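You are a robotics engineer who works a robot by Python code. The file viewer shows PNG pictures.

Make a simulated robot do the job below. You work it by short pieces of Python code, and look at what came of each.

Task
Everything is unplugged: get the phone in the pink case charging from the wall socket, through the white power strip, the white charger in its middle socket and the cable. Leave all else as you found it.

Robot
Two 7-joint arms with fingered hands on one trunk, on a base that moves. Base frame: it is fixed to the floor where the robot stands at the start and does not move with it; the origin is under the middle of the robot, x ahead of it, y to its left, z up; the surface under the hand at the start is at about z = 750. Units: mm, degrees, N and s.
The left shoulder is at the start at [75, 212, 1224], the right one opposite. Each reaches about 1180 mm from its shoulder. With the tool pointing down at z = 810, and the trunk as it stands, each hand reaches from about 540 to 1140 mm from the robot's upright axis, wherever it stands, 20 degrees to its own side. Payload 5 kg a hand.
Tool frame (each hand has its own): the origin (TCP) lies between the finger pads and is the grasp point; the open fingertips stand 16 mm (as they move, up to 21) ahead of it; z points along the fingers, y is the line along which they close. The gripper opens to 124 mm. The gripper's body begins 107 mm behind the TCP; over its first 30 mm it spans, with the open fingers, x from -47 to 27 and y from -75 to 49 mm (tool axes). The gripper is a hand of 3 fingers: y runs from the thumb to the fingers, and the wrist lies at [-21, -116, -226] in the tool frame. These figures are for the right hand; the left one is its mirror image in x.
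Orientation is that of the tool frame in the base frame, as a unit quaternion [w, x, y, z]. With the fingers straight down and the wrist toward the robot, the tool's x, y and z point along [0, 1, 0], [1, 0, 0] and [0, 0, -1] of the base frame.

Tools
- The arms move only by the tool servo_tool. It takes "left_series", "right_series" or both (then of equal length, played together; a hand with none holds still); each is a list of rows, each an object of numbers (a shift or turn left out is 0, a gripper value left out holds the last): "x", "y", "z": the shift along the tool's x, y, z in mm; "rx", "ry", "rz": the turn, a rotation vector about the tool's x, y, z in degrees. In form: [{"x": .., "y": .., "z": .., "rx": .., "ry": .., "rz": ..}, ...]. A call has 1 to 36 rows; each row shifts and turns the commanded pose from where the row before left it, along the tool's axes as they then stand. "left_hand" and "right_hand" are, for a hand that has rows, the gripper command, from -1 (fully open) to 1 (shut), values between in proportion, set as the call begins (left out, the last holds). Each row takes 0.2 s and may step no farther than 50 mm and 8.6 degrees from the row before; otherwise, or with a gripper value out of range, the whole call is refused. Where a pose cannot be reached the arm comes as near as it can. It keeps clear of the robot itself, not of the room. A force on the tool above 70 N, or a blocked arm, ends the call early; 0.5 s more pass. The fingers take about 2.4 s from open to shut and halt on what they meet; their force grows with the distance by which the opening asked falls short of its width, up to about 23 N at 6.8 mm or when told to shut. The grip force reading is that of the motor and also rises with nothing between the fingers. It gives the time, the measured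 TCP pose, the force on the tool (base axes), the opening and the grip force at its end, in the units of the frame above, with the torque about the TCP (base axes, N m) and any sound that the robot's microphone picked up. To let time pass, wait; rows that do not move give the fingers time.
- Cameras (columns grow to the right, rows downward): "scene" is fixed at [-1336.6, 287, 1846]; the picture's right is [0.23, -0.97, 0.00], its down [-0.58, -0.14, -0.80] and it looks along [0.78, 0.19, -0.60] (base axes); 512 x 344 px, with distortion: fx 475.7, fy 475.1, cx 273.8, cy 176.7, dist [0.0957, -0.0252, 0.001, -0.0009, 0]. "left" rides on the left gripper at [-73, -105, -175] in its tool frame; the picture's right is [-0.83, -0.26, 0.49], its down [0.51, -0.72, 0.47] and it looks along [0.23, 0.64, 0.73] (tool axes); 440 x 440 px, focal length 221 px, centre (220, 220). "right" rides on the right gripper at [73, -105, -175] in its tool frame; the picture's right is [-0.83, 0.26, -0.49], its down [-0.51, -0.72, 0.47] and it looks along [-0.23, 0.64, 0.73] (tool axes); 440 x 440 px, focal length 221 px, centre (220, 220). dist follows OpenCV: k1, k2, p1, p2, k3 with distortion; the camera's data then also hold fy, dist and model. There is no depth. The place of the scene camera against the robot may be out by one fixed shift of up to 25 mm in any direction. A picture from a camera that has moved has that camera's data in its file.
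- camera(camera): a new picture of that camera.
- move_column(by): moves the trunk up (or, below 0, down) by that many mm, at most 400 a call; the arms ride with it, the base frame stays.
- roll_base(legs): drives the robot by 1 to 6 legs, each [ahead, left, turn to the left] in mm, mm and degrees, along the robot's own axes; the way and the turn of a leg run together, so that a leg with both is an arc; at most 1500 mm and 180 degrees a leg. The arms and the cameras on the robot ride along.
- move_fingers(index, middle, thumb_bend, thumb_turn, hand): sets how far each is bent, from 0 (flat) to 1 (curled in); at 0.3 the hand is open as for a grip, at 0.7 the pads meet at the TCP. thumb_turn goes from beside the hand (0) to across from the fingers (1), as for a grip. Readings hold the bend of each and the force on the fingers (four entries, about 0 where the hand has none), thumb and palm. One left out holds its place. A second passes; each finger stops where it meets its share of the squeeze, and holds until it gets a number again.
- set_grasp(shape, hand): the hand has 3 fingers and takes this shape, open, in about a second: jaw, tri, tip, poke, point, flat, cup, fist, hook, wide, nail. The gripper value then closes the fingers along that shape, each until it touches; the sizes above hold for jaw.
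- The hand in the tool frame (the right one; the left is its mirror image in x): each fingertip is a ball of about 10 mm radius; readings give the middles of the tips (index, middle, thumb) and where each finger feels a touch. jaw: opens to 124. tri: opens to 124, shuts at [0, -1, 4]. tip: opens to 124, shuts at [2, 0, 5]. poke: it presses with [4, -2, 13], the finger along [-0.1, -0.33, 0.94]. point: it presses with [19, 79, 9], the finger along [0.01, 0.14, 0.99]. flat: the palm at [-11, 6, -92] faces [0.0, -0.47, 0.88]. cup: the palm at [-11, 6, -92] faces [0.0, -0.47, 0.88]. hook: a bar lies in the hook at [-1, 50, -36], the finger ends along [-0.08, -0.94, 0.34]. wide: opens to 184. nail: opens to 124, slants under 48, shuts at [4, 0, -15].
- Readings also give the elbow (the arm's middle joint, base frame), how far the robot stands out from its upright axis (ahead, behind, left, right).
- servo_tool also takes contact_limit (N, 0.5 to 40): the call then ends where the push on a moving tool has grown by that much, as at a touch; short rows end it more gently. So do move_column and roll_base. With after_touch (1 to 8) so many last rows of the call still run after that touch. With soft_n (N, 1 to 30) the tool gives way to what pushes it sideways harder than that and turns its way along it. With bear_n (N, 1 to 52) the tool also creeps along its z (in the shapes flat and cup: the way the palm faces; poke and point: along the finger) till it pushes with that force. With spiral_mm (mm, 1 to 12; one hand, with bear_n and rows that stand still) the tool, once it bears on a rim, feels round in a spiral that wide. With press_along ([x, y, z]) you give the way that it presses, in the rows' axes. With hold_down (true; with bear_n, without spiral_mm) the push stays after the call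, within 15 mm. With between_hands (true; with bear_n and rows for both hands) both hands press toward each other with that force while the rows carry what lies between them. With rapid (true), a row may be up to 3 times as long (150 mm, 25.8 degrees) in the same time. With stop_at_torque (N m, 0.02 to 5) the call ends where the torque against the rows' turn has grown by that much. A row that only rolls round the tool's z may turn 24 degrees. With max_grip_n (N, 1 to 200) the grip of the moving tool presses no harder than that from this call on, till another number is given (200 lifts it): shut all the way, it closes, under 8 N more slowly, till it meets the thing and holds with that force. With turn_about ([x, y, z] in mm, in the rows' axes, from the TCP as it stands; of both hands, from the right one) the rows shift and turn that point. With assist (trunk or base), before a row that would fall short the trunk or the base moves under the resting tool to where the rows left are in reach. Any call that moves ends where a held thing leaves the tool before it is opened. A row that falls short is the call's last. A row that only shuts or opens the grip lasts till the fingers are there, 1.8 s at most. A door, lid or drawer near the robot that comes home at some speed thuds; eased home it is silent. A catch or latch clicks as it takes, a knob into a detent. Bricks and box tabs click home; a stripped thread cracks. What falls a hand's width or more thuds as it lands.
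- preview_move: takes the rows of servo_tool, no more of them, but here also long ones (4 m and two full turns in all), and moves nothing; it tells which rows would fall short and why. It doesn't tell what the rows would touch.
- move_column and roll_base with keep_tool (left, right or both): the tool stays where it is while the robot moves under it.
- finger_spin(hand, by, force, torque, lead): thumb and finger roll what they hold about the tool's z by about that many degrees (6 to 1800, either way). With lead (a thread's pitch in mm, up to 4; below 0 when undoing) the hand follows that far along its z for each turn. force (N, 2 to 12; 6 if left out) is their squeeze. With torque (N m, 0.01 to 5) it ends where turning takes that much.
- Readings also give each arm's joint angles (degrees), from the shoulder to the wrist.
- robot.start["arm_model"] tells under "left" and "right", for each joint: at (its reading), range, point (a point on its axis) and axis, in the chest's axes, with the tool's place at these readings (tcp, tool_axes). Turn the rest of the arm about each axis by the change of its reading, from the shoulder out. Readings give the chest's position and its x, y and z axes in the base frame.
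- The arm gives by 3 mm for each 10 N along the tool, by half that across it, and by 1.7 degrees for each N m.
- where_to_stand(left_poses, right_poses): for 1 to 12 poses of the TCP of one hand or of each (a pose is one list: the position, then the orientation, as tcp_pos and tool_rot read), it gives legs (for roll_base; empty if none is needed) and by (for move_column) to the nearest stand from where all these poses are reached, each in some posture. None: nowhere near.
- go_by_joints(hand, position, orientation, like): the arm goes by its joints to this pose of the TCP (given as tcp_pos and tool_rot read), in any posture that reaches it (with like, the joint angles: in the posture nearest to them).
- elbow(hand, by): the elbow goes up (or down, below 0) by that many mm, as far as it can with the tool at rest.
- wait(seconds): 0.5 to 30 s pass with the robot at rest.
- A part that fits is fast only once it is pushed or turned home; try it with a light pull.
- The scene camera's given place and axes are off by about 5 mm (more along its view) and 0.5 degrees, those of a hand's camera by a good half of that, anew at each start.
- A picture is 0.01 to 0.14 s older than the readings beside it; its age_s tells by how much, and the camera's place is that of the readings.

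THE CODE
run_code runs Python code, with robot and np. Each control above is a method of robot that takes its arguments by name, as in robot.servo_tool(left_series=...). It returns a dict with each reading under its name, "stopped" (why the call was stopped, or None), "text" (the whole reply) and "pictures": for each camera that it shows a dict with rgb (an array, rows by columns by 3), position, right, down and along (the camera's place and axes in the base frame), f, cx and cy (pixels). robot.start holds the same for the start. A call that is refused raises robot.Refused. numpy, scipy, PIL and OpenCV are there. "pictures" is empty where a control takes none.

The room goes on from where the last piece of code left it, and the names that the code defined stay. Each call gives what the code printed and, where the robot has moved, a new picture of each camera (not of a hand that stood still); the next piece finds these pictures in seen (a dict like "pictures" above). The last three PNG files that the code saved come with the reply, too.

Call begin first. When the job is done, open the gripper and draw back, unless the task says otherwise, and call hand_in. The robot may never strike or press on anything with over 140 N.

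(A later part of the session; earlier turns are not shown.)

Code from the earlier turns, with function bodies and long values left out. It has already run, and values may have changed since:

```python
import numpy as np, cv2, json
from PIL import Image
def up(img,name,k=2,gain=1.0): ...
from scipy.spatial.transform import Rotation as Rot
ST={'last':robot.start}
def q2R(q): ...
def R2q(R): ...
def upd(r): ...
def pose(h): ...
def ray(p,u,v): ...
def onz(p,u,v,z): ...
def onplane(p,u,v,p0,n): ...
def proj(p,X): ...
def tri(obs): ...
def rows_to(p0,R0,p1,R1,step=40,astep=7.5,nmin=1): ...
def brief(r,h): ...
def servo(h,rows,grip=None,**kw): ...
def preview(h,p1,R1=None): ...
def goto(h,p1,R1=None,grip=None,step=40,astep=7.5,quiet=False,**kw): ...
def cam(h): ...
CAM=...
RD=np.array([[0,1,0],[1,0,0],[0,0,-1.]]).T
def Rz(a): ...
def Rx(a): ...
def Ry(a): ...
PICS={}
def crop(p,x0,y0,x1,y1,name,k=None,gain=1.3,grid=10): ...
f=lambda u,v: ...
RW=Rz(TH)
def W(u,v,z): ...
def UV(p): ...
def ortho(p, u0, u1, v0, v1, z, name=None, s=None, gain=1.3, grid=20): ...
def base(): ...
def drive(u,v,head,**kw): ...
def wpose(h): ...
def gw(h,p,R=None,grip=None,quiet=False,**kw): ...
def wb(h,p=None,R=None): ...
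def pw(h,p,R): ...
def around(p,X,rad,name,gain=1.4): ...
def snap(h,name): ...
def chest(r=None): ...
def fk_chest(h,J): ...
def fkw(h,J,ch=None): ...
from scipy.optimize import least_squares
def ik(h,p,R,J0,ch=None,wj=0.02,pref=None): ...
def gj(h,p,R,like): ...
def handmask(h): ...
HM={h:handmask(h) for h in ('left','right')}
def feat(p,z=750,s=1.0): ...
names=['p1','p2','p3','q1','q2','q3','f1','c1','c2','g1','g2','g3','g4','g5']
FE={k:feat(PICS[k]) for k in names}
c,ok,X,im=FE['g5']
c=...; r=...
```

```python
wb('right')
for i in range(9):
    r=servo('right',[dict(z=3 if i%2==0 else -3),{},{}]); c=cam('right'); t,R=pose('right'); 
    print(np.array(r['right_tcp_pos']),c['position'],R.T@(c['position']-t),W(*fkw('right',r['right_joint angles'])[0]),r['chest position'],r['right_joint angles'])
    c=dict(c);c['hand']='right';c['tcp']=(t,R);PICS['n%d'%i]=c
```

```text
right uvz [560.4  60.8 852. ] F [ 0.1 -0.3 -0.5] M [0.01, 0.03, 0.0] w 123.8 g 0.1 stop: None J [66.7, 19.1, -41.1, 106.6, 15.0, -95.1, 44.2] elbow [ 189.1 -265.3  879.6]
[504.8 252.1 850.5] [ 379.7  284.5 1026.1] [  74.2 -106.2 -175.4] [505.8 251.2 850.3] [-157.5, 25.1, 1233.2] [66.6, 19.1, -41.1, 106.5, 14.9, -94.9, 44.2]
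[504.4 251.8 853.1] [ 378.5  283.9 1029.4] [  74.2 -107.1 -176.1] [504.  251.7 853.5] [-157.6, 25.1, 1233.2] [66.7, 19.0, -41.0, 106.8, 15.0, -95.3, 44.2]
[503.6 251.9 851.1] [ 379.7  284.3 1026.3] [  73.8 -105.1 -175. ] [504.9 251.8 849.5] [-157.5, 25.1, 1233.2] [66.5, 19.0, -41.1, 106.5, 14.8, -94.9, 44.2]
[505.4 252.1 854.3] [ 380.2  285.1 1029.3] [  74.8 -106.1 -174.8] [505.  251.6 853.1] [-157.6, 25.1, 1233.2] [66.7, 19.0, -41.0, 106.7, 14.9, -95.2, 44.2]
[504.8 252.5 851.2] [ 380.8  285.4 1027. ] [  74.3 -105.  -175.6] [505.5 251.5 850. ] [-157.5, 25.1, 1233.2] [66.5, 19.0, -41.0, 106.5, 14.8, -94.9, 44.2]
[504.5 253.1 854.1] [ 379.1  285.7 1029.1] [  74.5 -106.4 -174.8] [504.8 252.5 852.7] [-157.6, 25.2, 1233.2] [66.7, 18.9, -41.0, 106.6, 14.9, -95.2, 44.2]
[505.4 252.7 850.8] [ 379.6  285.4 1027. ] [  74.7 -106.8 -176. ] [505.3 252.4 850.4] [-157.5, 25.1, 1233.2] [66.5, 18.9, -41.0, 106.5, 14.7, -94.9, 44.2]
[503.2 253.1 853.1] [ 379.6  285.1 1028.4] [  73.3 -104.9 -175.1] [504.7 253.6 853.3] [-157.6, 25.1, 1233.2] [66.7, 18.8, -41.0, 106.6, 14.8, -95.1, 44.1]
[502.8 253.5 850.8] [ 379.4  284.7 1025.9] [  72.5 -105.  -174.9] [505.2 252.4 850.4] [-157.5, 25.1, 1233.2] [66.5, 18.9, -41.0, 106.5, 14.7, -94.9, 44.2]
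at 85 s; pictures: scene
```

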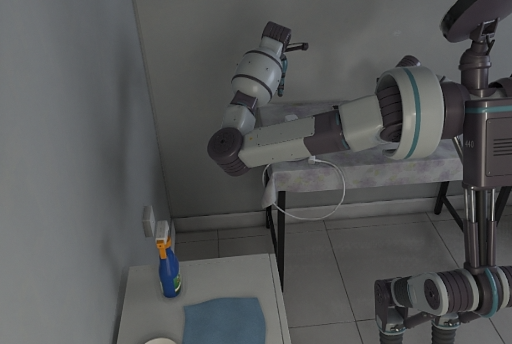

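```python
def px(u,v): return (int(550-v),int(830-u))
OM=np.zeros((520,1090),np.uint8)
def box(u0,u1,v0,v1): cv2.rectangle(OM,px(u0,v0),px(u1,v1),255,-1)
box(622,800,128,232); box(550,635,-80,20); box(598,690,8,105); box(650,705,-62,-35); box(640,685,-272,-238)
cv2.fillPoly(OM,[np.array([px(440,355),px(440,445),px(715,490),px(715,390)])],255); box(310,460,365,440); box(310,390,280,550)
cab=[(690,-48),(620,-50),(590,-60),(540,-52),(490,-22),(455,25),(441,90),(455,150),(500,193),(540,202),(590,187),(635,143),(675,85),(715,20),(733,-30),(735,-240),(718,-310),(680,-390),(600,-455),(500,-492),(420,-488),(370,-455),(355,-405),(370,-355),(410,-322),(500,-308),(580,-295),(630,-275),(660,-258)]
cv2.polylines(OM,[np.array([px(*c) for c in cab])],False,255,22)
def feat(p,z=750,om=None):
    om=OM if om is None else om
    u0,u1,v0,v1=310,830,-540,550
    us=u1-(np.arange(u1-u0)+.5); vs=v1-(np.arange(v1-v0)+.5)
    Vv,Uu=np.meshgrid(vs,us); X=np.stack([Uu,Vv,np.full_like(Uu,z)],-1)@RW.T
    m=proj(p,X).astype(np.float32); dep=(X-p['position'])@p['along']; dist=np.linalg.norm(X-p['position'],axis=-1)
    im=cv2.remap(p['rgb'],m[...,0],m[...,1],cv2.INTER_CUBIC).astype(np.float32)
    hm=255-HM[p['hand']]; hm[:3]=0;hm[-3:]=0;hm[:,:3]=0;hm[:,-3:]=0
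    ok=(cv2.remap(hm,m[...,0],m[...,1],cv2.INTER_NEAREST)>0)&(dep>50)&(dist<450)&(om==0)
    lg=np.log(im.clip(0)+5); c=np.stack([lg[...,1]-lg[...,2],lg[...,0]-lg[...,1],0.6*lg.mean(-1)],-1)
    w=ok.astype(np.float32)[...,None]
    B=lambda s:cv2.GaussianBlur(c*w,(0,0),s)/(cv2.GaussianBlur(w,(0,0),s)[...,None]+1e-6)
    c=(B(1.1)-B(5))*w
    return c.astype(np.float32),ok,X
def match(A,B,hw=16,sr=7,stride=16,thr=0.6):
    ca,oa,X=A; cb,ob,_=B; out=[]
    both=(oa&ob); 
    fr=cv2.blur(both.astype(np.float32),(2*hw+7,2*hw+7))
    for y in range(hw+sr,ca.shape[0]-hw-sr,stride):
        for x in range(hw+sr,ca.shape[1]-hw-sr,stride):
            if fr[y,x]<0.93: continue
            t=ca[y-hw:y+hw+1,x-hw:x+hw+1]; s=cb[y-hw-sr:y+hw+sr+1,x-hw-sr:x+hw+sr+1]
            m=cv2.matchTemplate(s,t,cv2.TM_CCOEFF_NORMED); _,mx,_,(j,i)=cv2.minMaxLoc(m)
            if mx<thr or i in(0,2*sr) or j in(0,2*sr): continue
            dx=0.5*(m[i,j-1]-m[i,j+1])/(m[i,j-1]-2*mx+m[i,j+1]); dy=0.5*(m[i-1,j]-m[i+1,j])/(m[i-1,j]-2*mx+m[i+1,j])
            Xa=X[y,x]; Xb=Xa+W(-(i-sr+dy),-(j-sr+dx),0); out.append((Xa,Xb,mx))
    return out
FE={k:feat(PICS[k]) for k in names}
MT=[]
for i,a in enumerate(names):
    for b in names[i+1:]:
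        m=match(FE[a],FE[b])
        if len(m)>=4:
            Xa=np.array([x[0] for x in m]);Xb=np.array([x[1] for x in m])
            MT.append((a,b,proj(PICS[a],Xa),proj(PICS[b],Xb))); print(a,b,len(m),((Xb-Xa)@RW).mean(0)[:2],((Xb-Xa)@RW).std(0)[:2])
```

```text
p1 p2 18 [-1.4  1.6] [0.2 0.2]
p1 p3 22 [-2.3  2.8] [0.2 0.2]
p1 q1 88 [-2.5  0.6] [0.4 0.2]
p1 q2 17 [-1.9  1.3] [0.3 0.3]
p1 q3 8 [-2.7  0.3] [0.4 0.3]
p1 f1 17 [-3.6  1.1] [0.3 0.4]
p1 c1 12 [-4.8  1.9] [0.4 0.3]
p1 c2 11 [-4.2  3.5] [0.2 0.4]
p1 g5 11 [-2.3  1.4] [0.4 0.6]
p2 p3 66 [-0.7  1.2] [0.4 0.3]
p2 q1 8 [-0.8 -1. ] [0.2 0.2]
p2 q2 7 [ 0.2 -0.1] [0.2 0.2]
p2 q3 4 [-0.3 -1.1] [0.1 0.1]
p3 q1 8 [ 0.3 -2.4] [0.3 0.1]
q1 q2 66 [0.7 1. ] [0.2 0.2]
q1 q3 26 [-0.3 -0.7] [0.2 0.2]
q1 f1 43 [-1.3  0.9] [0.4 0.4]
q1 c1 67 [-2.3  1.3] [0.4 0.5]
q1 c2 69 [-1.6  2.7] [0.3 0.6]
q1 g5 72 [-0.2  0.9] [0.6 0.9]
q2 q3 75 [-0.7 -1.7] [0.4 0.3]
q2 f1 23 [-2.1 -0.2] [0.1 0.2]
q2 c1 48 [-3.2  0. ] [0.2 0.2]
q2 c2 49 [-2.3  1.3] [0.2 0.3]
q2 g5 45 [-1.2 -0.8] [0.3 0.3]
q3 c1 22 [-2.4  1.5] [0.2 0.2]
q3 c2 17 [-1.2  2.8] [0.2 0.2]
q3 g5 9 [-0.3  0.5] [0.2 0.2]
f1 c1 17 [-0.1  0.5] [0.6 0.2]
f1 c2 21 [-0.6  1.8] [0.3 0.3]
f1 g3 24 [-1.6  0.7] [0.7 0.6]
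f1 g4 20 [-2.   1.2] [0.5 0.4]
f1 g5 41 [1. 0.] [0.6 0.6]
c1 c2 125 [-0.4  2. ] [1.2 0.8]
c1 g1 17 [0.  5.7] [0.4 0.4]
c1 g2 35 [-0.3  5.1] [0.8 1. ]
c1 g3 37 [-0.4  2.2] [1.4 1.4]
c1 g4 48 [-0.8  1.6] [1.4 1.4]
c1 g5 63 [ 2.  -0.1] [0.6 1.5]
c2 g1 53 [1.8 2.7] [0.5 0.3]
c2 g2 60 [1.4 2.3] [0.5 0.6]
c2 g3 50 [ 0.7 -0.1] [1.3 0.8]
c2 g4 66 [ 0.1 -0.5] [1.1 0.9]
c2 g5 71 [ 1.7 -1.8] [0.6 0.9]
g1 g2 83 [-0.6 -0.3] [0.4 0.3]
g1 g3 32 [-0.6 -1.5] [0.9 0.7]
g1 g4 53 [-1.9 -2.2] [0.4 0.3]
g2 g3 46 [ 0.8 -1.5] [0.5 0.6]
g2 g4 36 [-0.4 -2.1] [0.3 0.3]
g2 g5 24 [ 0.6 -1.2] [0.4 0.3]
g3 g4 57 [-0.8 -0.1] [0.4 0.3]
g3 g5 22 [-0.2  0.9] [0.8 0.6]
g4 g5 5 [1.3 0.8] [0.1 0.1]
at 85 s; pictures: none, as the robot has not moved
```

```python
def camRt(p):
    M=np.array([p['right'],p['down'],p['along']]).T; U,_,Vt=np.linalg.svd(M); return U@Vt,np.array(p['position'],float)
# nominal mounts = mean over pictures
for h in ('left','right'):
    ts=[];Rs=[]
    for k,p in PICS.items():
        if 'tcp' in p and p['hand']==h:
            t,R=p['tcp']; C,o=camRt(p); ts.append(R.T@(o-t)); Rs.append(R.T@C)
    CAM[h]=(np.mean(ts,0),Rot.from_matrix(Rs).mean().as_matrix()); print(h,CAM[h][0],np.std(ts,0),len(ts))
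tm=(CAM['left'][0]*[-1,1,1]*7+CAM['right'][0]*14)/21; print(tm)
def toolpose_of(p):
    C,o=camRt(p); t0,R0=CAM[p['hand']]; R=C@R0.T; t=o-R@t0
    if 'tcp' in p:
        R=Rot.from_matrix([R,p['tcp'][1]]).mean().as_matrix(); t=(o-R@t0+p['tcp'][0])/2
    return t,R
def withpose(p,C,o):
    q=dict(p); q['position']=o; q['right'],q['down'],q['along']=C.T; return q
def onz_many(C,o,uv,z,f=220.8):
    d=np.c_[(uv-PP)/f,np.ones(len(uv))]@C.T; return o+d*((z-o[2])/d[:,2])[:,None]
PP=np.array([220.,220.])
def bundle(names,MT,x0=None):
    TP={k:toolpose_of(PICS[k]) for k in names}; N=len(names)
    def cams(x):
        out={}
        for i,k in enumerate(names):
            h=PICS[k]['hand']; e=x[0:6] if h=='left' else x[6:12]; n=x[13+6*i:19+6*i]
            t,R=TP[k]; t=t+n[:3]; R=Rot.from_rotvec(np.radians(n[3:])).as_matrix()@R
            out[k]=(R@CAM[h][1]@Rot.from_rotvec(np.radians(e[3:])).as_matrix(), t+R@(CAM[h][0]+e[:3]))
        return out
    def res(x):
        cs=cams(x); z=750+x[12]; rr=[]
        for a,b,ua,ub in MT:
            d=(onz_many(*cs[a],ua,z)-onz_many(*cs[b],ub,z))[:,:2]; rr.append(d.ravel()/0.6)
        rr.append(x[:12]/np.array([3,3,3,.4,.4,.4]*2)); rr.append([x[12]/3]); rr.append(x[13:]/np.array([.5,.5,.5,.08,.08,.08]*N))
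        return np.concatenate(rr)
    s=least_squares(res,np.zeros(13+6*N),loss='soft_l1')
    cov=np.linalg.inv(s.jac.T@s.jac); sd=np.sqrt(np.diag(cov))
    r=res(s.x); n=sum(len(m[2]) for m in MT)*2
    print('rms',r[:n].std()*0.6); print(np.round(s.x[:13],2).tolist()); print(np.round(sd[:13],2).tolist()); print(np.round(s.x[13:].reshape(-1,6).std(0),2).tolist())
    return s.x,cams(s.x)
xB,CB=bundle(names,MT)
print(np.round(xB[13:].reshape(-1,6),2).tolist())
```

```text
left [ -73.  -106.2 -175.6] [0.9 1.3 0.7] 7
right [  74.  -106.  -175.1] [0.8 0.8 0.6] 14
[  73.6 -106.1 -175.3]
rms 0.1965960171769009
[1.22, 2.48, 1.08, -0.2, 0.04, 0.17, 1.57, 0.05, -0.53, -0.1, 0.0, 0.1, 0.08]
[0.48, 0.48, 1.26, 0.05, 0.05, 0.05, 0.52, 0.55, 1.27, 0.05, 0.06, 0.06, 1.26]
[0.48, 0.48, 0.35, 0.04, 0.07, 0.06]
[[-0.83, 0.12, 0.1, -0.01, -0.01, -0.0], [-0.28, 0.15, 0.38, 0.01, -0.03, 0.12], [0.96, -0.64, 0.19, -0.02, -0.01, -0.09], [-0.28, 0.02, -0.25, -0.01, -0.03, -0.01], [-0.05, -1.13, 0.08, 0.04, -0.08, -0.06], [0.29, -0.02, -0.62, -0.01, -0.01, 0.06], [0.8, 0.63, -0.35, -0.01, 0.06, -0.05], [0.63, 0.15, -0.08, 0.05, 0.07, 0.0], [-0.55, -0.1, 0.45, -0.05, 0.03, 0.05], [-0.06, -0.58, -0.24, -0.08, 0.14, 0.05], [-0.07, 0.32, -0.0, 0.07, -0.16, -0.04], [0.13, 0.7, 0.71, 0.05, 0.0, -0.05], [0.02, 0.17, 0.12, 0.05, -0.02, -0.03], [-0.2, -0.38, -0.42, -0.03, 0.02, 0.07]]
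at 85 s; pictures: none, as the robot has not moved
```

```python
MOUNT={}
for h,e in (('left',xB[:6]),('right',xB[6:12])):
    MOUNT[h]=(CAM[h][0]+e[:3],CAM[h][1]@Rot.from_rotvec(np.radians(e[3:])).as_matrix())
ZT=750.0
CP={k:withpose(PICS[k],*CB[k]) for k in names}
def fix(p):
    t,R=toolpose_of(p); m=MOUNT[p['hand']]; q=withpose(p,R@m[1],t+R@m[0]); return q
def tool_from(p):
    C,o=camRt(p); m=MOUNT[p['hand']]; R=C@m[1].T; return UV(o-R@m[0]),RW.T@R
acc=np.zeros((520,1090,3),np.float32); wacc=np.zeros((520,1090),np.float32)
def addmap(p,om=None):
    global MAP
    c,ok,X=feat(p,ZT,om); d=np.linalg.norm(X-p['position'],axis=-1); w=ok*(250/d)**5*np.clip(cv2.distanceTransform(ok.astype(np.uint8),cv2.DIST_L2,3)/8,0,1)
    acc[:]+=c*w[...,None]; wacc[:]+=w
    MAP=((acc/(wacc[...,None]+1e-6)).astype(np.float32),wacc>0.003,X)
for k in names: addmap(CP[k])
Image.fromarray(np.clip(128+MAP[0]*3000,0,255).astype(np.uint8)).save('a.png')
NOM=np.zeros_like(OM)
def reg(p,sr=7,verbose=True,it=2,prior=1.0,thr=0.6):
    q=fix(p); t0,R0=tool_from(q); m=MOUNT[p['hand']]
    for _ in range(it):
        M=match(MAP,feat(q,ZT,NOM),sr=sr,stride=12,thr=thr)
        if len(M)<8:
            if verbose: print('reg: few matches',len(M))
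            return q
        Xa=np.array([x[0] for x in M]); uv=proj(q,np.array([x[1] for x in M]))
        def cm(x):
            R=RW@Rot.from_rotvec(np.radians(x[3:])).as_matrix()@R0; t=W(*(t0+x[:3])); return R@m[1],t+R@m[0]
        def res(x): return np.r_[((onz_many(*cm(x),uv,ZT)-Xa)[:,:2]/0.7).ravel(),x/np.array([prior,prior,.5,.08,.08,.1*prior])]
        s=least_squares(res,np.zeros(6),loss='cauchy'); q=withpose(p,*cm(s.x)); sr=4
    if verbose: print('reg n',len(M),'med',np.round(np.median(np.abs(res(s.x)[:-6]))*.7,2),'d',np.round(s.x,2).tolist())
    return q
for k in ('n1','n3','n5','n7'):
    q=reg(PICS[k]); print(tool_from(q)[0],tool_from(fix(PICS[k]))[0])
def pair(ps,u0,u1,v0,v1,z,name,gain=1.3,grid=10,size=700):
    s=size/max(u1-u0,v1-v0)
    Image.fromarray(np.hstack([ortho(p,u0,u1,v0,v1,z,None,s,gain,grid) for p in ps])).save(name)
pair([CP['c2'],CP['g3']],560,630,-70,0,777,'b.png')
pair([CP['q1'],CP['q2'],CP['q3']],560,610,390,440,777,'c.png',size=500,grid=5)
```

```text
reg n 257 med 0.08 d [-0.6, -0.36, 0.18, -0.0, 0.01, 0.06]
[559.4  59.9 853.8] [560.   60.3 853.6]
reg n 252 med 0.09 d [-1.11, -0.53, -0.33, -0.01, -0.03, 0.05]
[560.3  59.9 853.7] [561.4  60.5 854.1]
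reg n 246 med 0.09 d [-0.3, -0.72, -0.07, -0.01, 0.01, -0.0]
[560.5  60.9 853.8] [560.8  61.7 853.9]
reg n 247 med 0.09 d [0.16, -0.49, -0.46, 0.04, 0.01, 0.03]
[560.5  60.9 852.6] [560.4  61.4 853.1]
at 85 s; pictures: a.png, b.png, c.png
```

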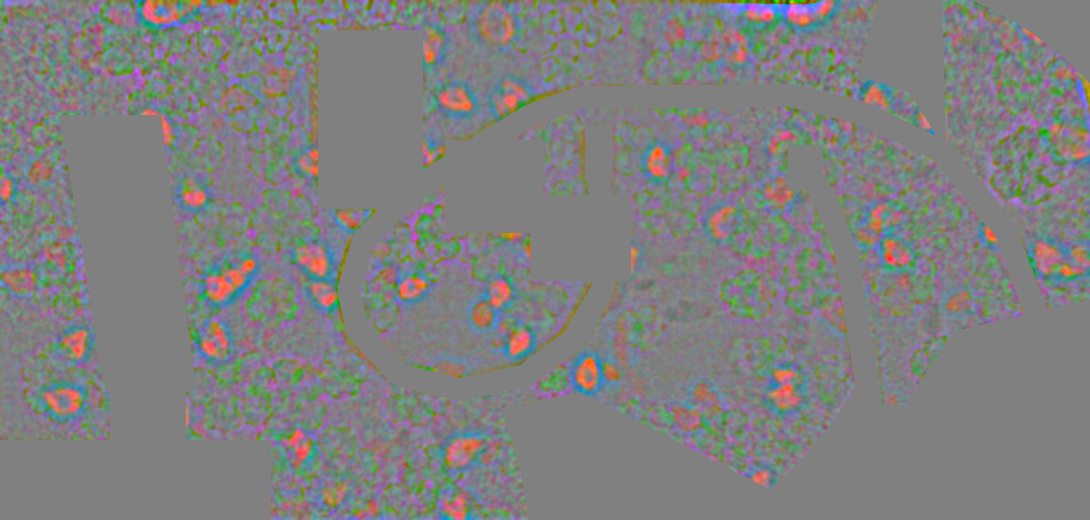

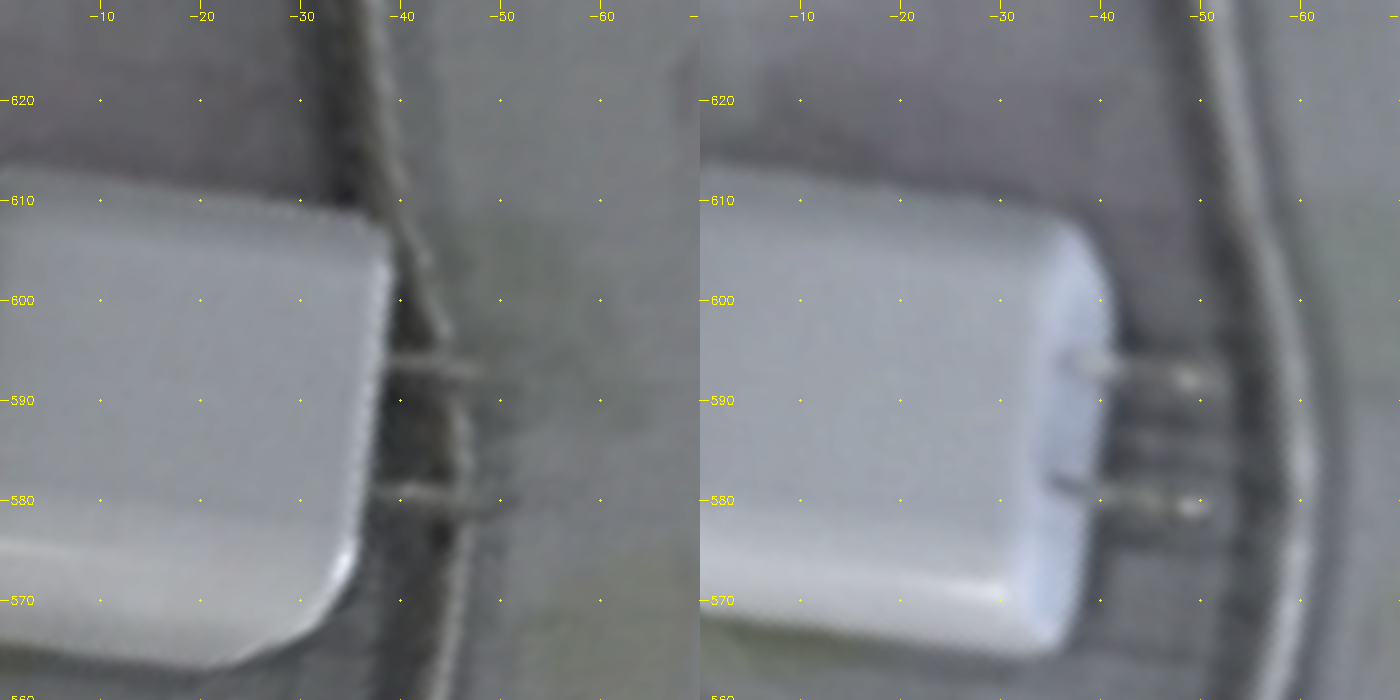

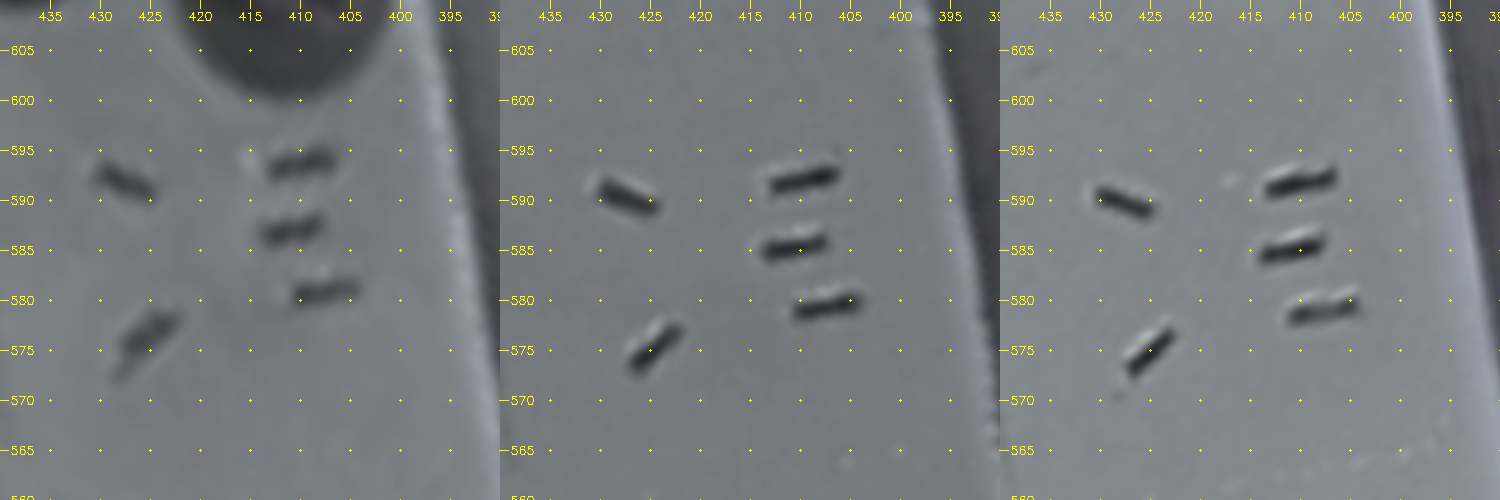

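```python
def trio(obs):
    X,e=tri([(p,*proj(p,W(u,v,z))) for p,u,v,z in obs]); return UV(X),e
def trip(obs):
    X,e=tri(obs); return UV(X),e
print(trio([(CP['q1'],593.6,409.9,777),(CP['q2'],592.2,409.6,777),(CP['q3'],591.8,409.9,777)]))
print(trio([(CP['q1'],580.9,407.5,777),(CP['q2'],579.4,407.3,777),(CP['q3'],579.0,407.6,777)]))
pair([CP['c1'],CP['c2'],CP['g3'],CP['g4']],555,625,-60,15,764,'a.png',size=450,grid=10)
pair([CP['p1'],CP['q1'],CP['q2']],460,505,380,425,783,'b.png',size=500,grid=5,gain=1.7)
pair([CP['p1'],CP['p2'],CP['p3']],310,375,360,425,764,'c.png',size=500,grid=5,gain=1.3)
```

```text
(array([592. , 409.7, 779.8]), [0.0, 0.0, 0.0])
(array([579.4, 407.4, 780. ]), [0.1, 0.0, 0.0])
at 85 s; pictures: a.png, b.png, c.png
```

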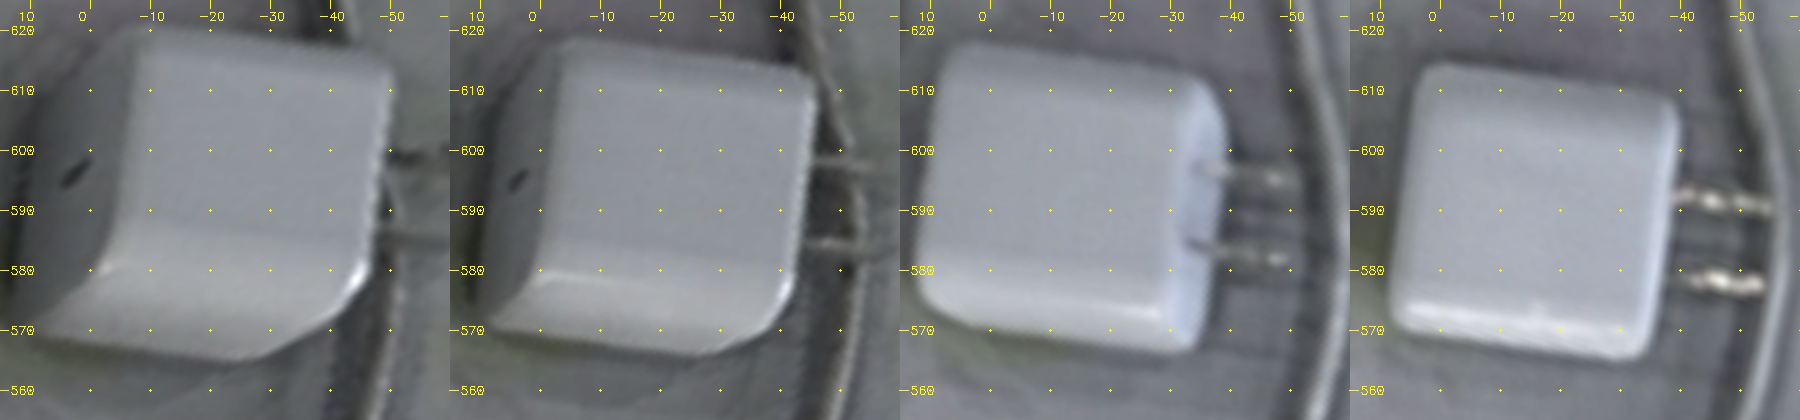

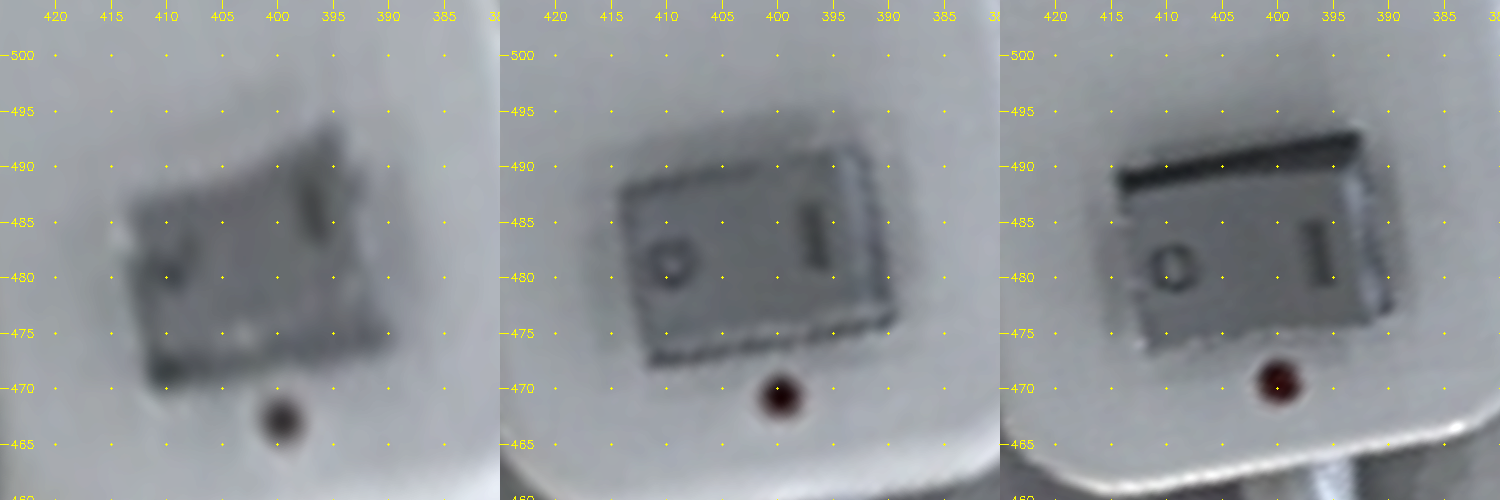

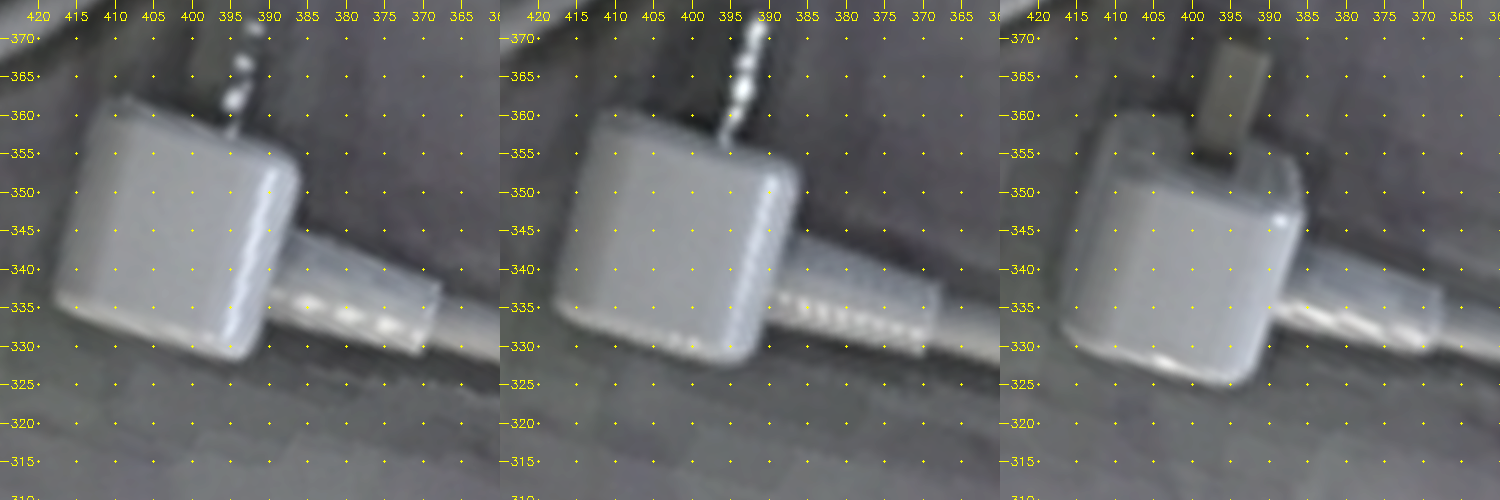

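```python
r=gw('right',[560,-60,900],RD)
TIPS={}
ims=[]
for sh in ('jaw','tri','tip','nail'):
    r=upd(robot.set_grasp(shape=sh,hand='right'))
    for g in (0,0.3,0.6,0.8,1.0):
        r=servo('right',[{}]*4,grip=g,max_grip_n=10)
        print(sh,g,r['right_width'],r['right_fingertips'],r['right_bend'],r['right_gripper_force'])
        TIPS[sh,g]=(r['right_width'],np.array(r['right_fingertips']))
        if g in(0.3,0.8): ims.append(cam('right')['rgb'][150:330,160:340])
    r=servo('right',[{}]*2,grip=-1)
up(np.vstack([np.hstack(ims[0::2]),np.hstack(ims[1::2])]),'a.png',2.2,1.5)
```

```text
right uvz [560.8 -61.6 899.2] F [-0.6  0.2 -0.5] M [-0.01, -0.01, 0.01] w 123.8 g 0.1 stop: None
    err [ 0.8 -1.6 -0.8] [ 0.1 -0.1 -0. ] J [65.5, 29.2, -32.1, 112.0, 24.2, -95.3, 38.5] elbow [ 164.1 -345.6  901.1]
jaw 0 62.0 [[8.9, 41.5, 4.3], [-14.8, 41.2, 4.8], [1.0, -42.0, 4.1]] [0.5, 0.5, 0.5, 1.0] 0.0
jaw 0.3 43.1 [[8.2, 29.9, 5.6], [-15.8, 31.1, 3.9], [0.3, -32.1, 3.4]] [0.56, 0.56, 0.56, 1.0] 0.0
jaw 0.6 25.1 [[8.5, 21.7, 5.1], [-15.1, 22.2, 5.4], [0.2, -23.3, 2.8]] [0.62, 0.62, 0.62, 1.0] 0.0
jaw 0.8 10.6 [[8.0, 16.3, 5.1], [-14.2, 15.5, 4.7], [-0.9, -16.5, 4.6]] [0.66, 0.66, 0.67, 1.0] 0.1
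jaw 1.0 0.0 [[9.0, 8.0, 4.6], [-16.5, 5.9, 2.8], [0.2, -5.0, 3.1]] [0.7, 0.71, 0.7, 1.0] 10.5
tri 0 62.8 [[11.6, 41.3, 5.7], [-13.2, 41.2, 4.7], [0.0, -42.3, 4.6]] [0.5, 0.5, 0.51, 1.0] 0.1
tri 0.3 44.1 [[12.2, 30.5, 5.3], [-11.7, 31.3, 5.1], [-0.4, -34.2, 2.6]] [0.56, 0.56, 0.55, 1.0] 0.1
tri 0.6 23.3 [[11.8, 22.8, 4.8], [-11.9, 22.2, 4.5], [0.1, -22.9, 3.8]] [0.62, 0.62, 0.63, 1.0] 0.1
tri 0.8 11.9 [[12.5, 15.9, 4.5], [-11.9, 16.1, 4.8], [0.8, -17.7, 4.4]] [0.66, 0.66, 0.66, 1.0] 0.1
tri 1.0 0.0 [[13.3, 6.0, 5.2], [-12.4, 5.4, 5.2], [-0.3, -6.0, 2.7]] [0.7, 0.71, 0.7, 1.0] 10.3
tip 0 62.0 [[-0.6, 41.1, 5.4], [-14.0, -4.1, -55.6], [0.1, -42.2, 4.0]] [0.49, 0.93, 0.5, 1.0] 0.0
tip 0.3 44.8 [[0.0, 30.5, 5.1], [-12.5, -4.8, -57.4], [0.2, -34.1, 2.7]] [0.55, 0.93, 0.56, 1.0] 0.1
tip 0.6 24.8 [[2.0, 21.5, 4.1], [-13.0, -3.9, -56.4], [0.0, -22.5, 3.9]] [0.62, 0.93, 0.63, 1.0] 0.1
tip 0.8 10.7 [[2.0, 15.3, 6.3], [-13.0, -5.4, -56.7], [-0.2, -17.2, 4.4]] [0.64, 0.93, 0.66, 1.0] 0.1
tip 1.0 0.1 [[4.1, 5.0, 5.4], [-13.5, -4.6, -65.6], [-0.7, -8.6, 4.2]] [0.68, 0.98, 0.7, 1.0] 10.0
nail 0 61.9 [[1.0, 40.7, -3.2], [-13.5, -3.6, -56.5], [0.0, -41.7, -5.2]] [0.53, 0.93, 0.45, 1.0] 0.1
nail 0.3 43.3 [[3.6, 30.8, -15.4], [-13.5, -3.6, -56.5], [3.0, -32.7, -15.4]] [0.67, 0.93, 0.47, 1.0] 0.1
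nail 0.6 25.4 [[4.7, 22.2, -14.3], [-13.5, -3.6, -56.5], [2.6, -22.7, -16.7]] [0.72, 0.93, 0.5, 1.0] 0.1
nail 0.8 11.9 [[6.4, 16.2, -14.2], [-13.5, -3.6, -56.5], [3.9, -18.6, -15.6]] [0.73, 0.93, 0.5, 1.0] 0.1
nail 1.0 0.2 [[6.0, 5.3, -14.2], [-13.0, -4.2, -66.4], [3.3, -9.5, -17.0]] [0.76, 0.98, 0.55, 1.0] 9.7
at 140 s; pictures: scene, right, a.png
```

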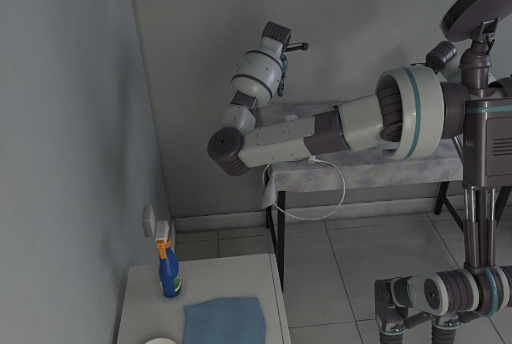

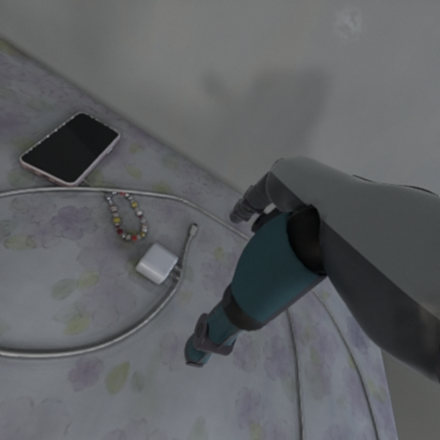

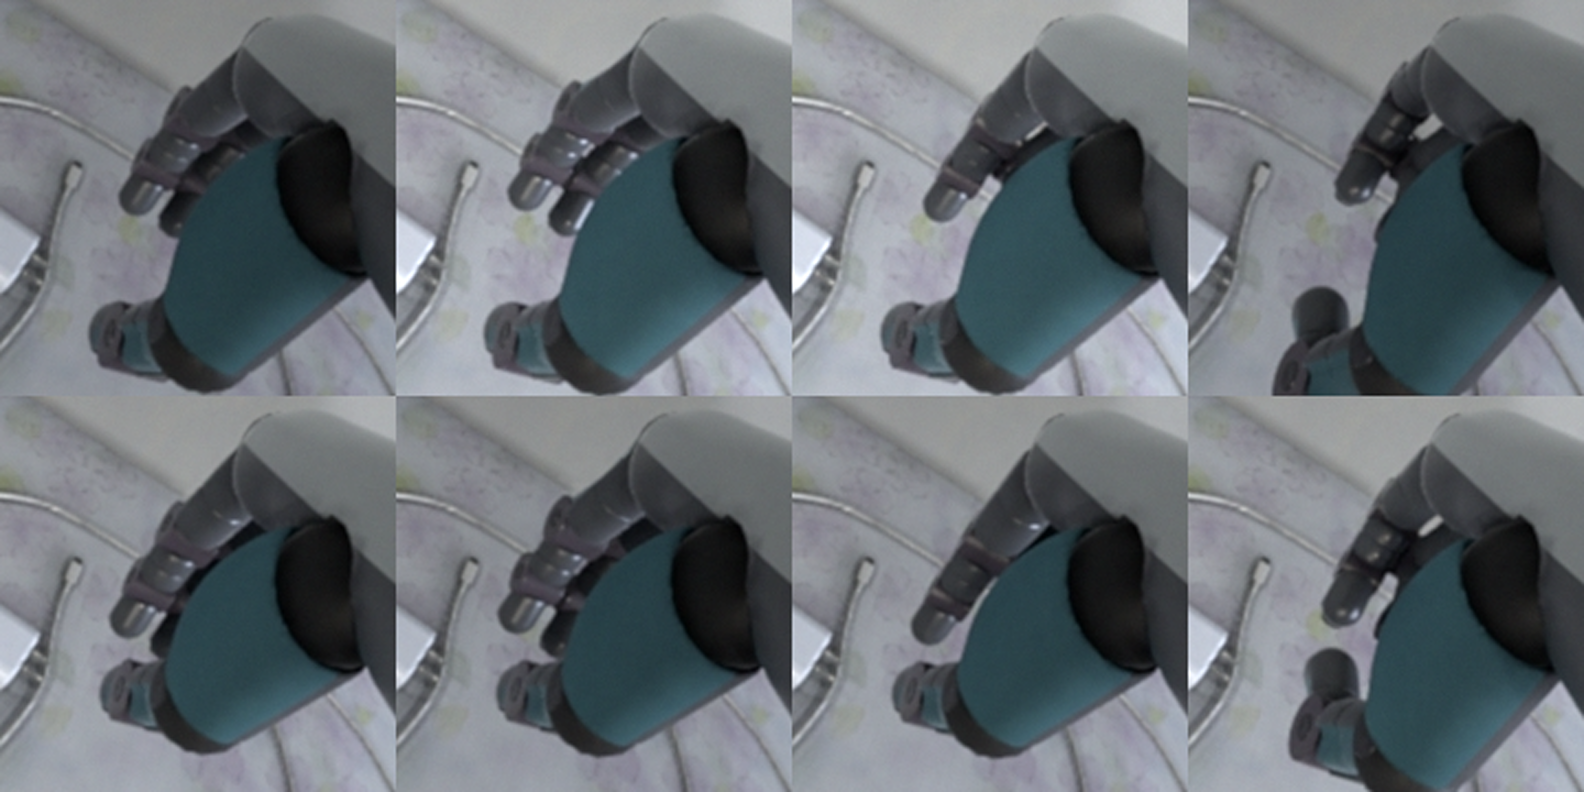

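```python
def rbox(a,b,r,z0,z1,n=6):
    # rounded section a (x) by b (y), extruded along z
    pts=[]
    for cx,cy,t0 in ((1,1,0),(-1,1,90),(-1,-1,180),(1,-1,270)):
        for t in np.radians(t0+np.linspace(0,90,n)): pts.append((cx*(a/2-r)+r*np.cos(t),cy*(b/2-r)+r*np.sin(t)))
    pts=np.array(pts+pts[:1]); return [np.c_[pts,np.full(len(pts),z)] for z in (z0,z1)]
def boxw(c,s):
    c=np.array(c,float);s=np.array(s,float)/2; L=[]
    for z in(-1,1): L.append(c+s*np.array([[1,1,z],[-1,1,z],[-1,-1,z],[1,-1,z],[1,1,z]]))
    for x in(-1,1):
        for y in (-1,1): L.append(c+s*np.array([[x,y,-1],[x,y,1]]))
    return L
def overlay(p,lines,X,rad,size=500,gain=1.3,col=(255,0,0)):
    u,v=proj(p,W(*X)); d=(W(*X)-p['position'])@p['along']; k=size/(2*rad*p['f']/d)
    A=np.array([[k,0,size/2-k*u],[0,k,size/2-k*v]])
    im=cv2.warpAffine(p['rgb'],A,(size,size),flags=cv2.INTER_CUBIC); im=np.clip(im*gain,0,255).astype(np.uint8)
    for l in lines:
        q=proj(p,np.array(l)@RW.T)*k+A[:,2]
        cv2.polylines(im,[np.round(q*16).astype(np.int32)],False,col,1,cv2.LINE_AA,4)
    return im
def show(ps,lines,X,rad,name,size=500,gain=1.3,both=False):
    row=np.hstack([overlay(p,lines,X,rad,size,gain) for p in ps])
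    if both: row=np.vstack([row,np.hstack([overlay(p,[],X,rad,size,gain) for p in ps])])
    Image.fromarray(row).save(name)
def xf(L,c,R): return [np.array(l)@R.T+np.array(c) for l in L]
def charger(w=42,t=27,l=42,pl=16):
    # x: width (blade to blade), y: thickness, z: along the blades
    return rbox(w,t,9,-l/2,l/2)+boxw([6.35,0,l/2+pl/2],[1.5,6.3,pl])+boxw([-6.35,0,l/2+pl/2],[1.5,6.3,pl])+rbox(2.8,8.5,1.3,-l/2,-l/2)[:1]
RC=Rz(-7.3)@np.array([[1,0,0],[0,0,1],[0,-1,0.]]).T; print(np.linalg.det(RC))
cC=np.array([591,-15,763.5])
show([CP[k] for k in ('c1','c2','g3','g4')],xf(charger(),cC,RC),cC+[0,-6,0],42,'a.png',450,both=True)
for k in ('c1','c2','g3','g4'): print(k,UV(CP[k]['position']))
```

```text
0.9999999999999998
c1 [ 476.4  141.1 1013.3]
c2 [ 512.4   90.8 1024.8]
g3 [ 530.1  -77.  1033.7]
g4 [ 604.3   -6.8 1046.9]
at 140 s; pictures: a.png
```

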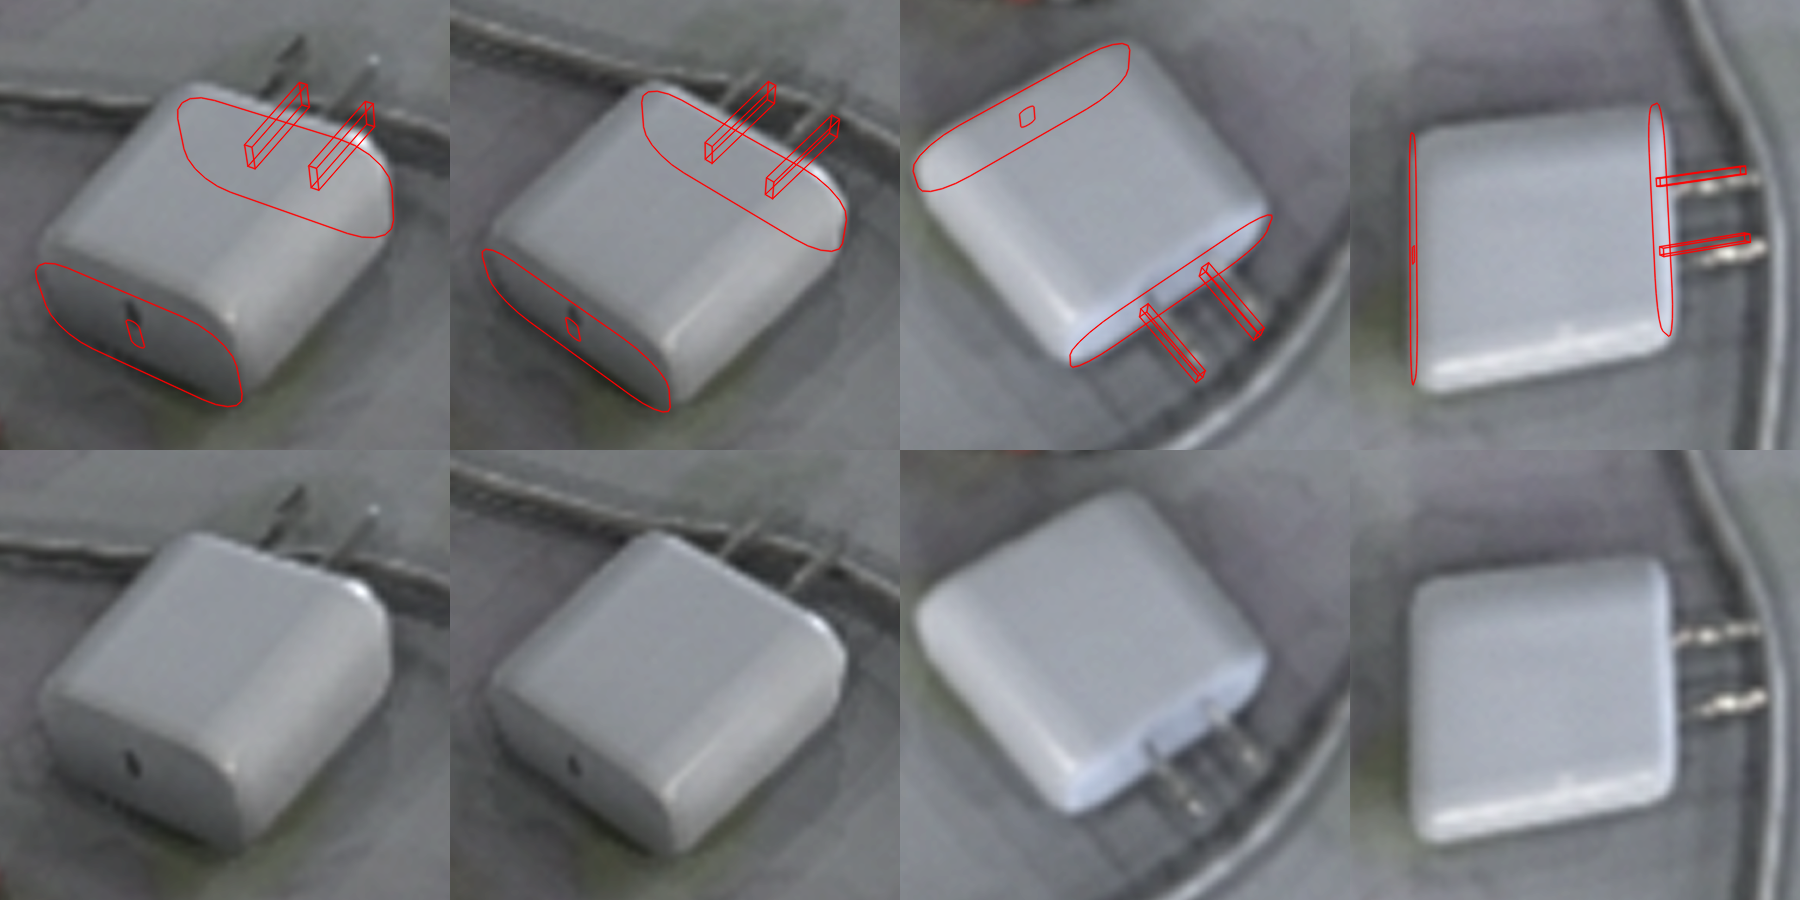

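```python
def opx(p,X,rad,size,x,y):
    u,v=proj(p,W(*X)); d=(W(*X)-p['position'])@p['along']; k=size/(2*rad*p['f']/d)
    return (p,u+((x%size)-size/2)/k,v+((y%size)-size/2)/k)
Xc=cC+[0,-6,0]
o=lambda k,x,y:opx(CP[k],Xc,42,450,x,y)
print('tip1',trip([o('c1',299,37),o('g3',357,305),o('g4',410,180)]))
print('tip2',trip([o('c1',375,60),o('g3',300,358),o('g4',417,247)]))
print('port',trip([o('c1',133,315),o('c2',123,315)]))
def charger(w=42.5,t=29,l=42.5,pl=16,off=7.5):
    return rbox(w,t,10,-l/2,l/2)+boxw([6.35,off,l/2+pl/2],[1.5,6.3,pl])+boxw([-6.35,off,l/2+pl/2],[1.5,6.3,pl])+rbox(2.8,8.5,1.3,-l/2,-l/2)[:1]
cC=np.array([590.3,-15.3,764.5])
show([CP[k] for k in ('c1','c2','g3','g4')],xf(charger(),cC,RC),Xc,42,'a.png',450)
```

```text
tip1 (array([591.2, -51. , 781.8]), [0.7, 0.9, 1.3])
tip2 (array([578.8, -50.8, 778.8]), [0.6, 0.9, 0.9])
port (array([593.6,   5.1, 768.6]), [0.0, 0.0])
at 140 s; pictures: a.png
```

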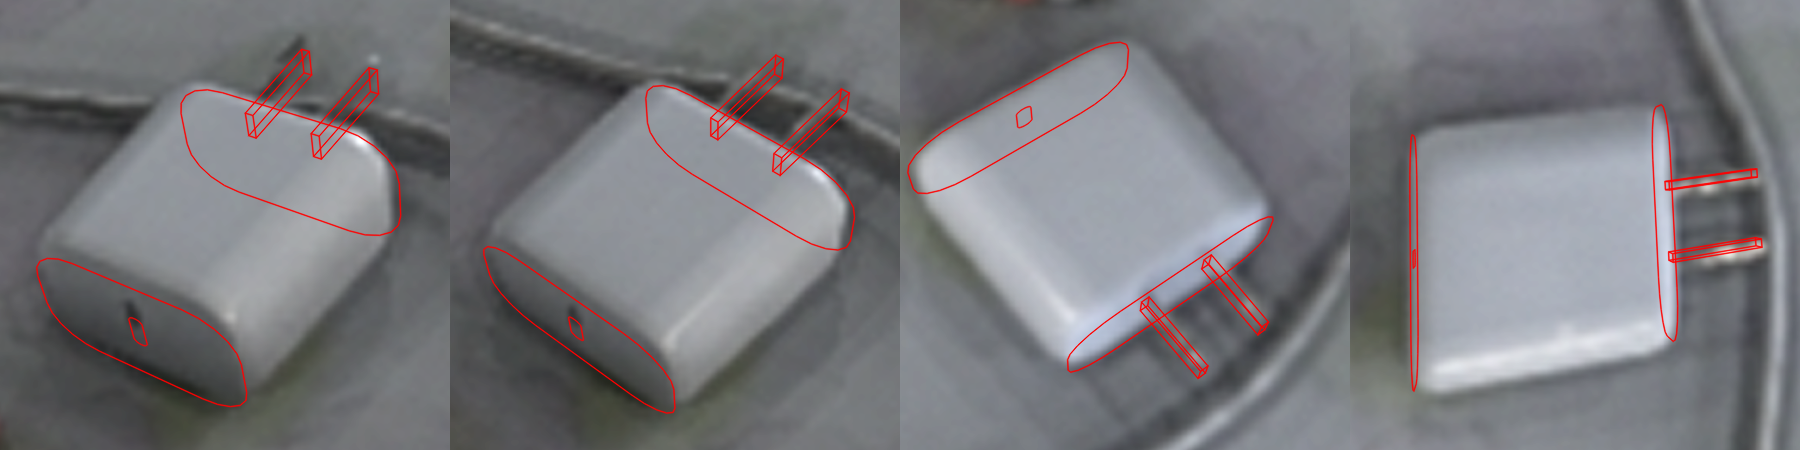

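```python
def look(h,name,**kw):
    p=snap(h,name); CP[name]=reg(p,**kw); return CP[name]
r=upd(robot.set_grasp(shape='tri',hand='right'))
A=([520,-120,850],Rz(0)@Ry(-35)@RD); B=([540,-130,850],Rz(50)@Ry(-30)@RD)
for p,R in (A,B): 
    J,e,a=ik('right',p,R,ST['last']['right_joint angles']); print(J,e,a,fkw('right',J)[2][[3,5]].tolist()); print(pw('right',p,R))
A=([580,290,850],Rz(0)@Ry(-35)@RD); B=([540,90,850],Rz(-50)@Ry(-30)@RD)
for p,R in (A,B): 
    J,e,a=ik('left',p,R,ST['last']['left_joint angles']); print(J,e,a,fkw('left',J)[2][[3,5]].tolist()); print(pw('left',p,R))
```

```text
[ 35.7  37.7 -25.1 125.3 -10.6 -56.2  49.8] 0.0046103100190877455 0.0018081444497718088 [[-33.21454408657537, -410.96050996284583, 844.6017885897935], [295.8644003864151, -141.3538430772317, 968.2826928898043]]
every row is in reach
[ 41.   26.1   1.  105.6  72.2 -64.9 -41.8] 0.0072203915803465395 0.0029933185484999456 [[13.097746471317556, -341.559571399498, 814.4170830340502], [419.5326932570367, -306.9588316875268, 987.3272735992845]]
every row is in reach
[ 40.4  30.1 -21.6 116.8  -5.5 -52.4  39.3] 0.005274245589166476 0.002433478829798744 [[-5.213107063056302, 521.7503493679425, 821.1283431471709], [355.80917882230295, 311.4173785130973, 968.3932744986524]]
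every row is in reach
[ 54.3  31.6 -34.4 109.   54.5 -43.8 -12.2] 0.004226330963574219 0.0014990533733637147 [[83.57681604625563, 527.2583607153409, 862.1279029665681], [419.4555610543444, 266.97136928576447, 987.4461736236094]]
every row is in reach
at 143 s; pictures: scene
```

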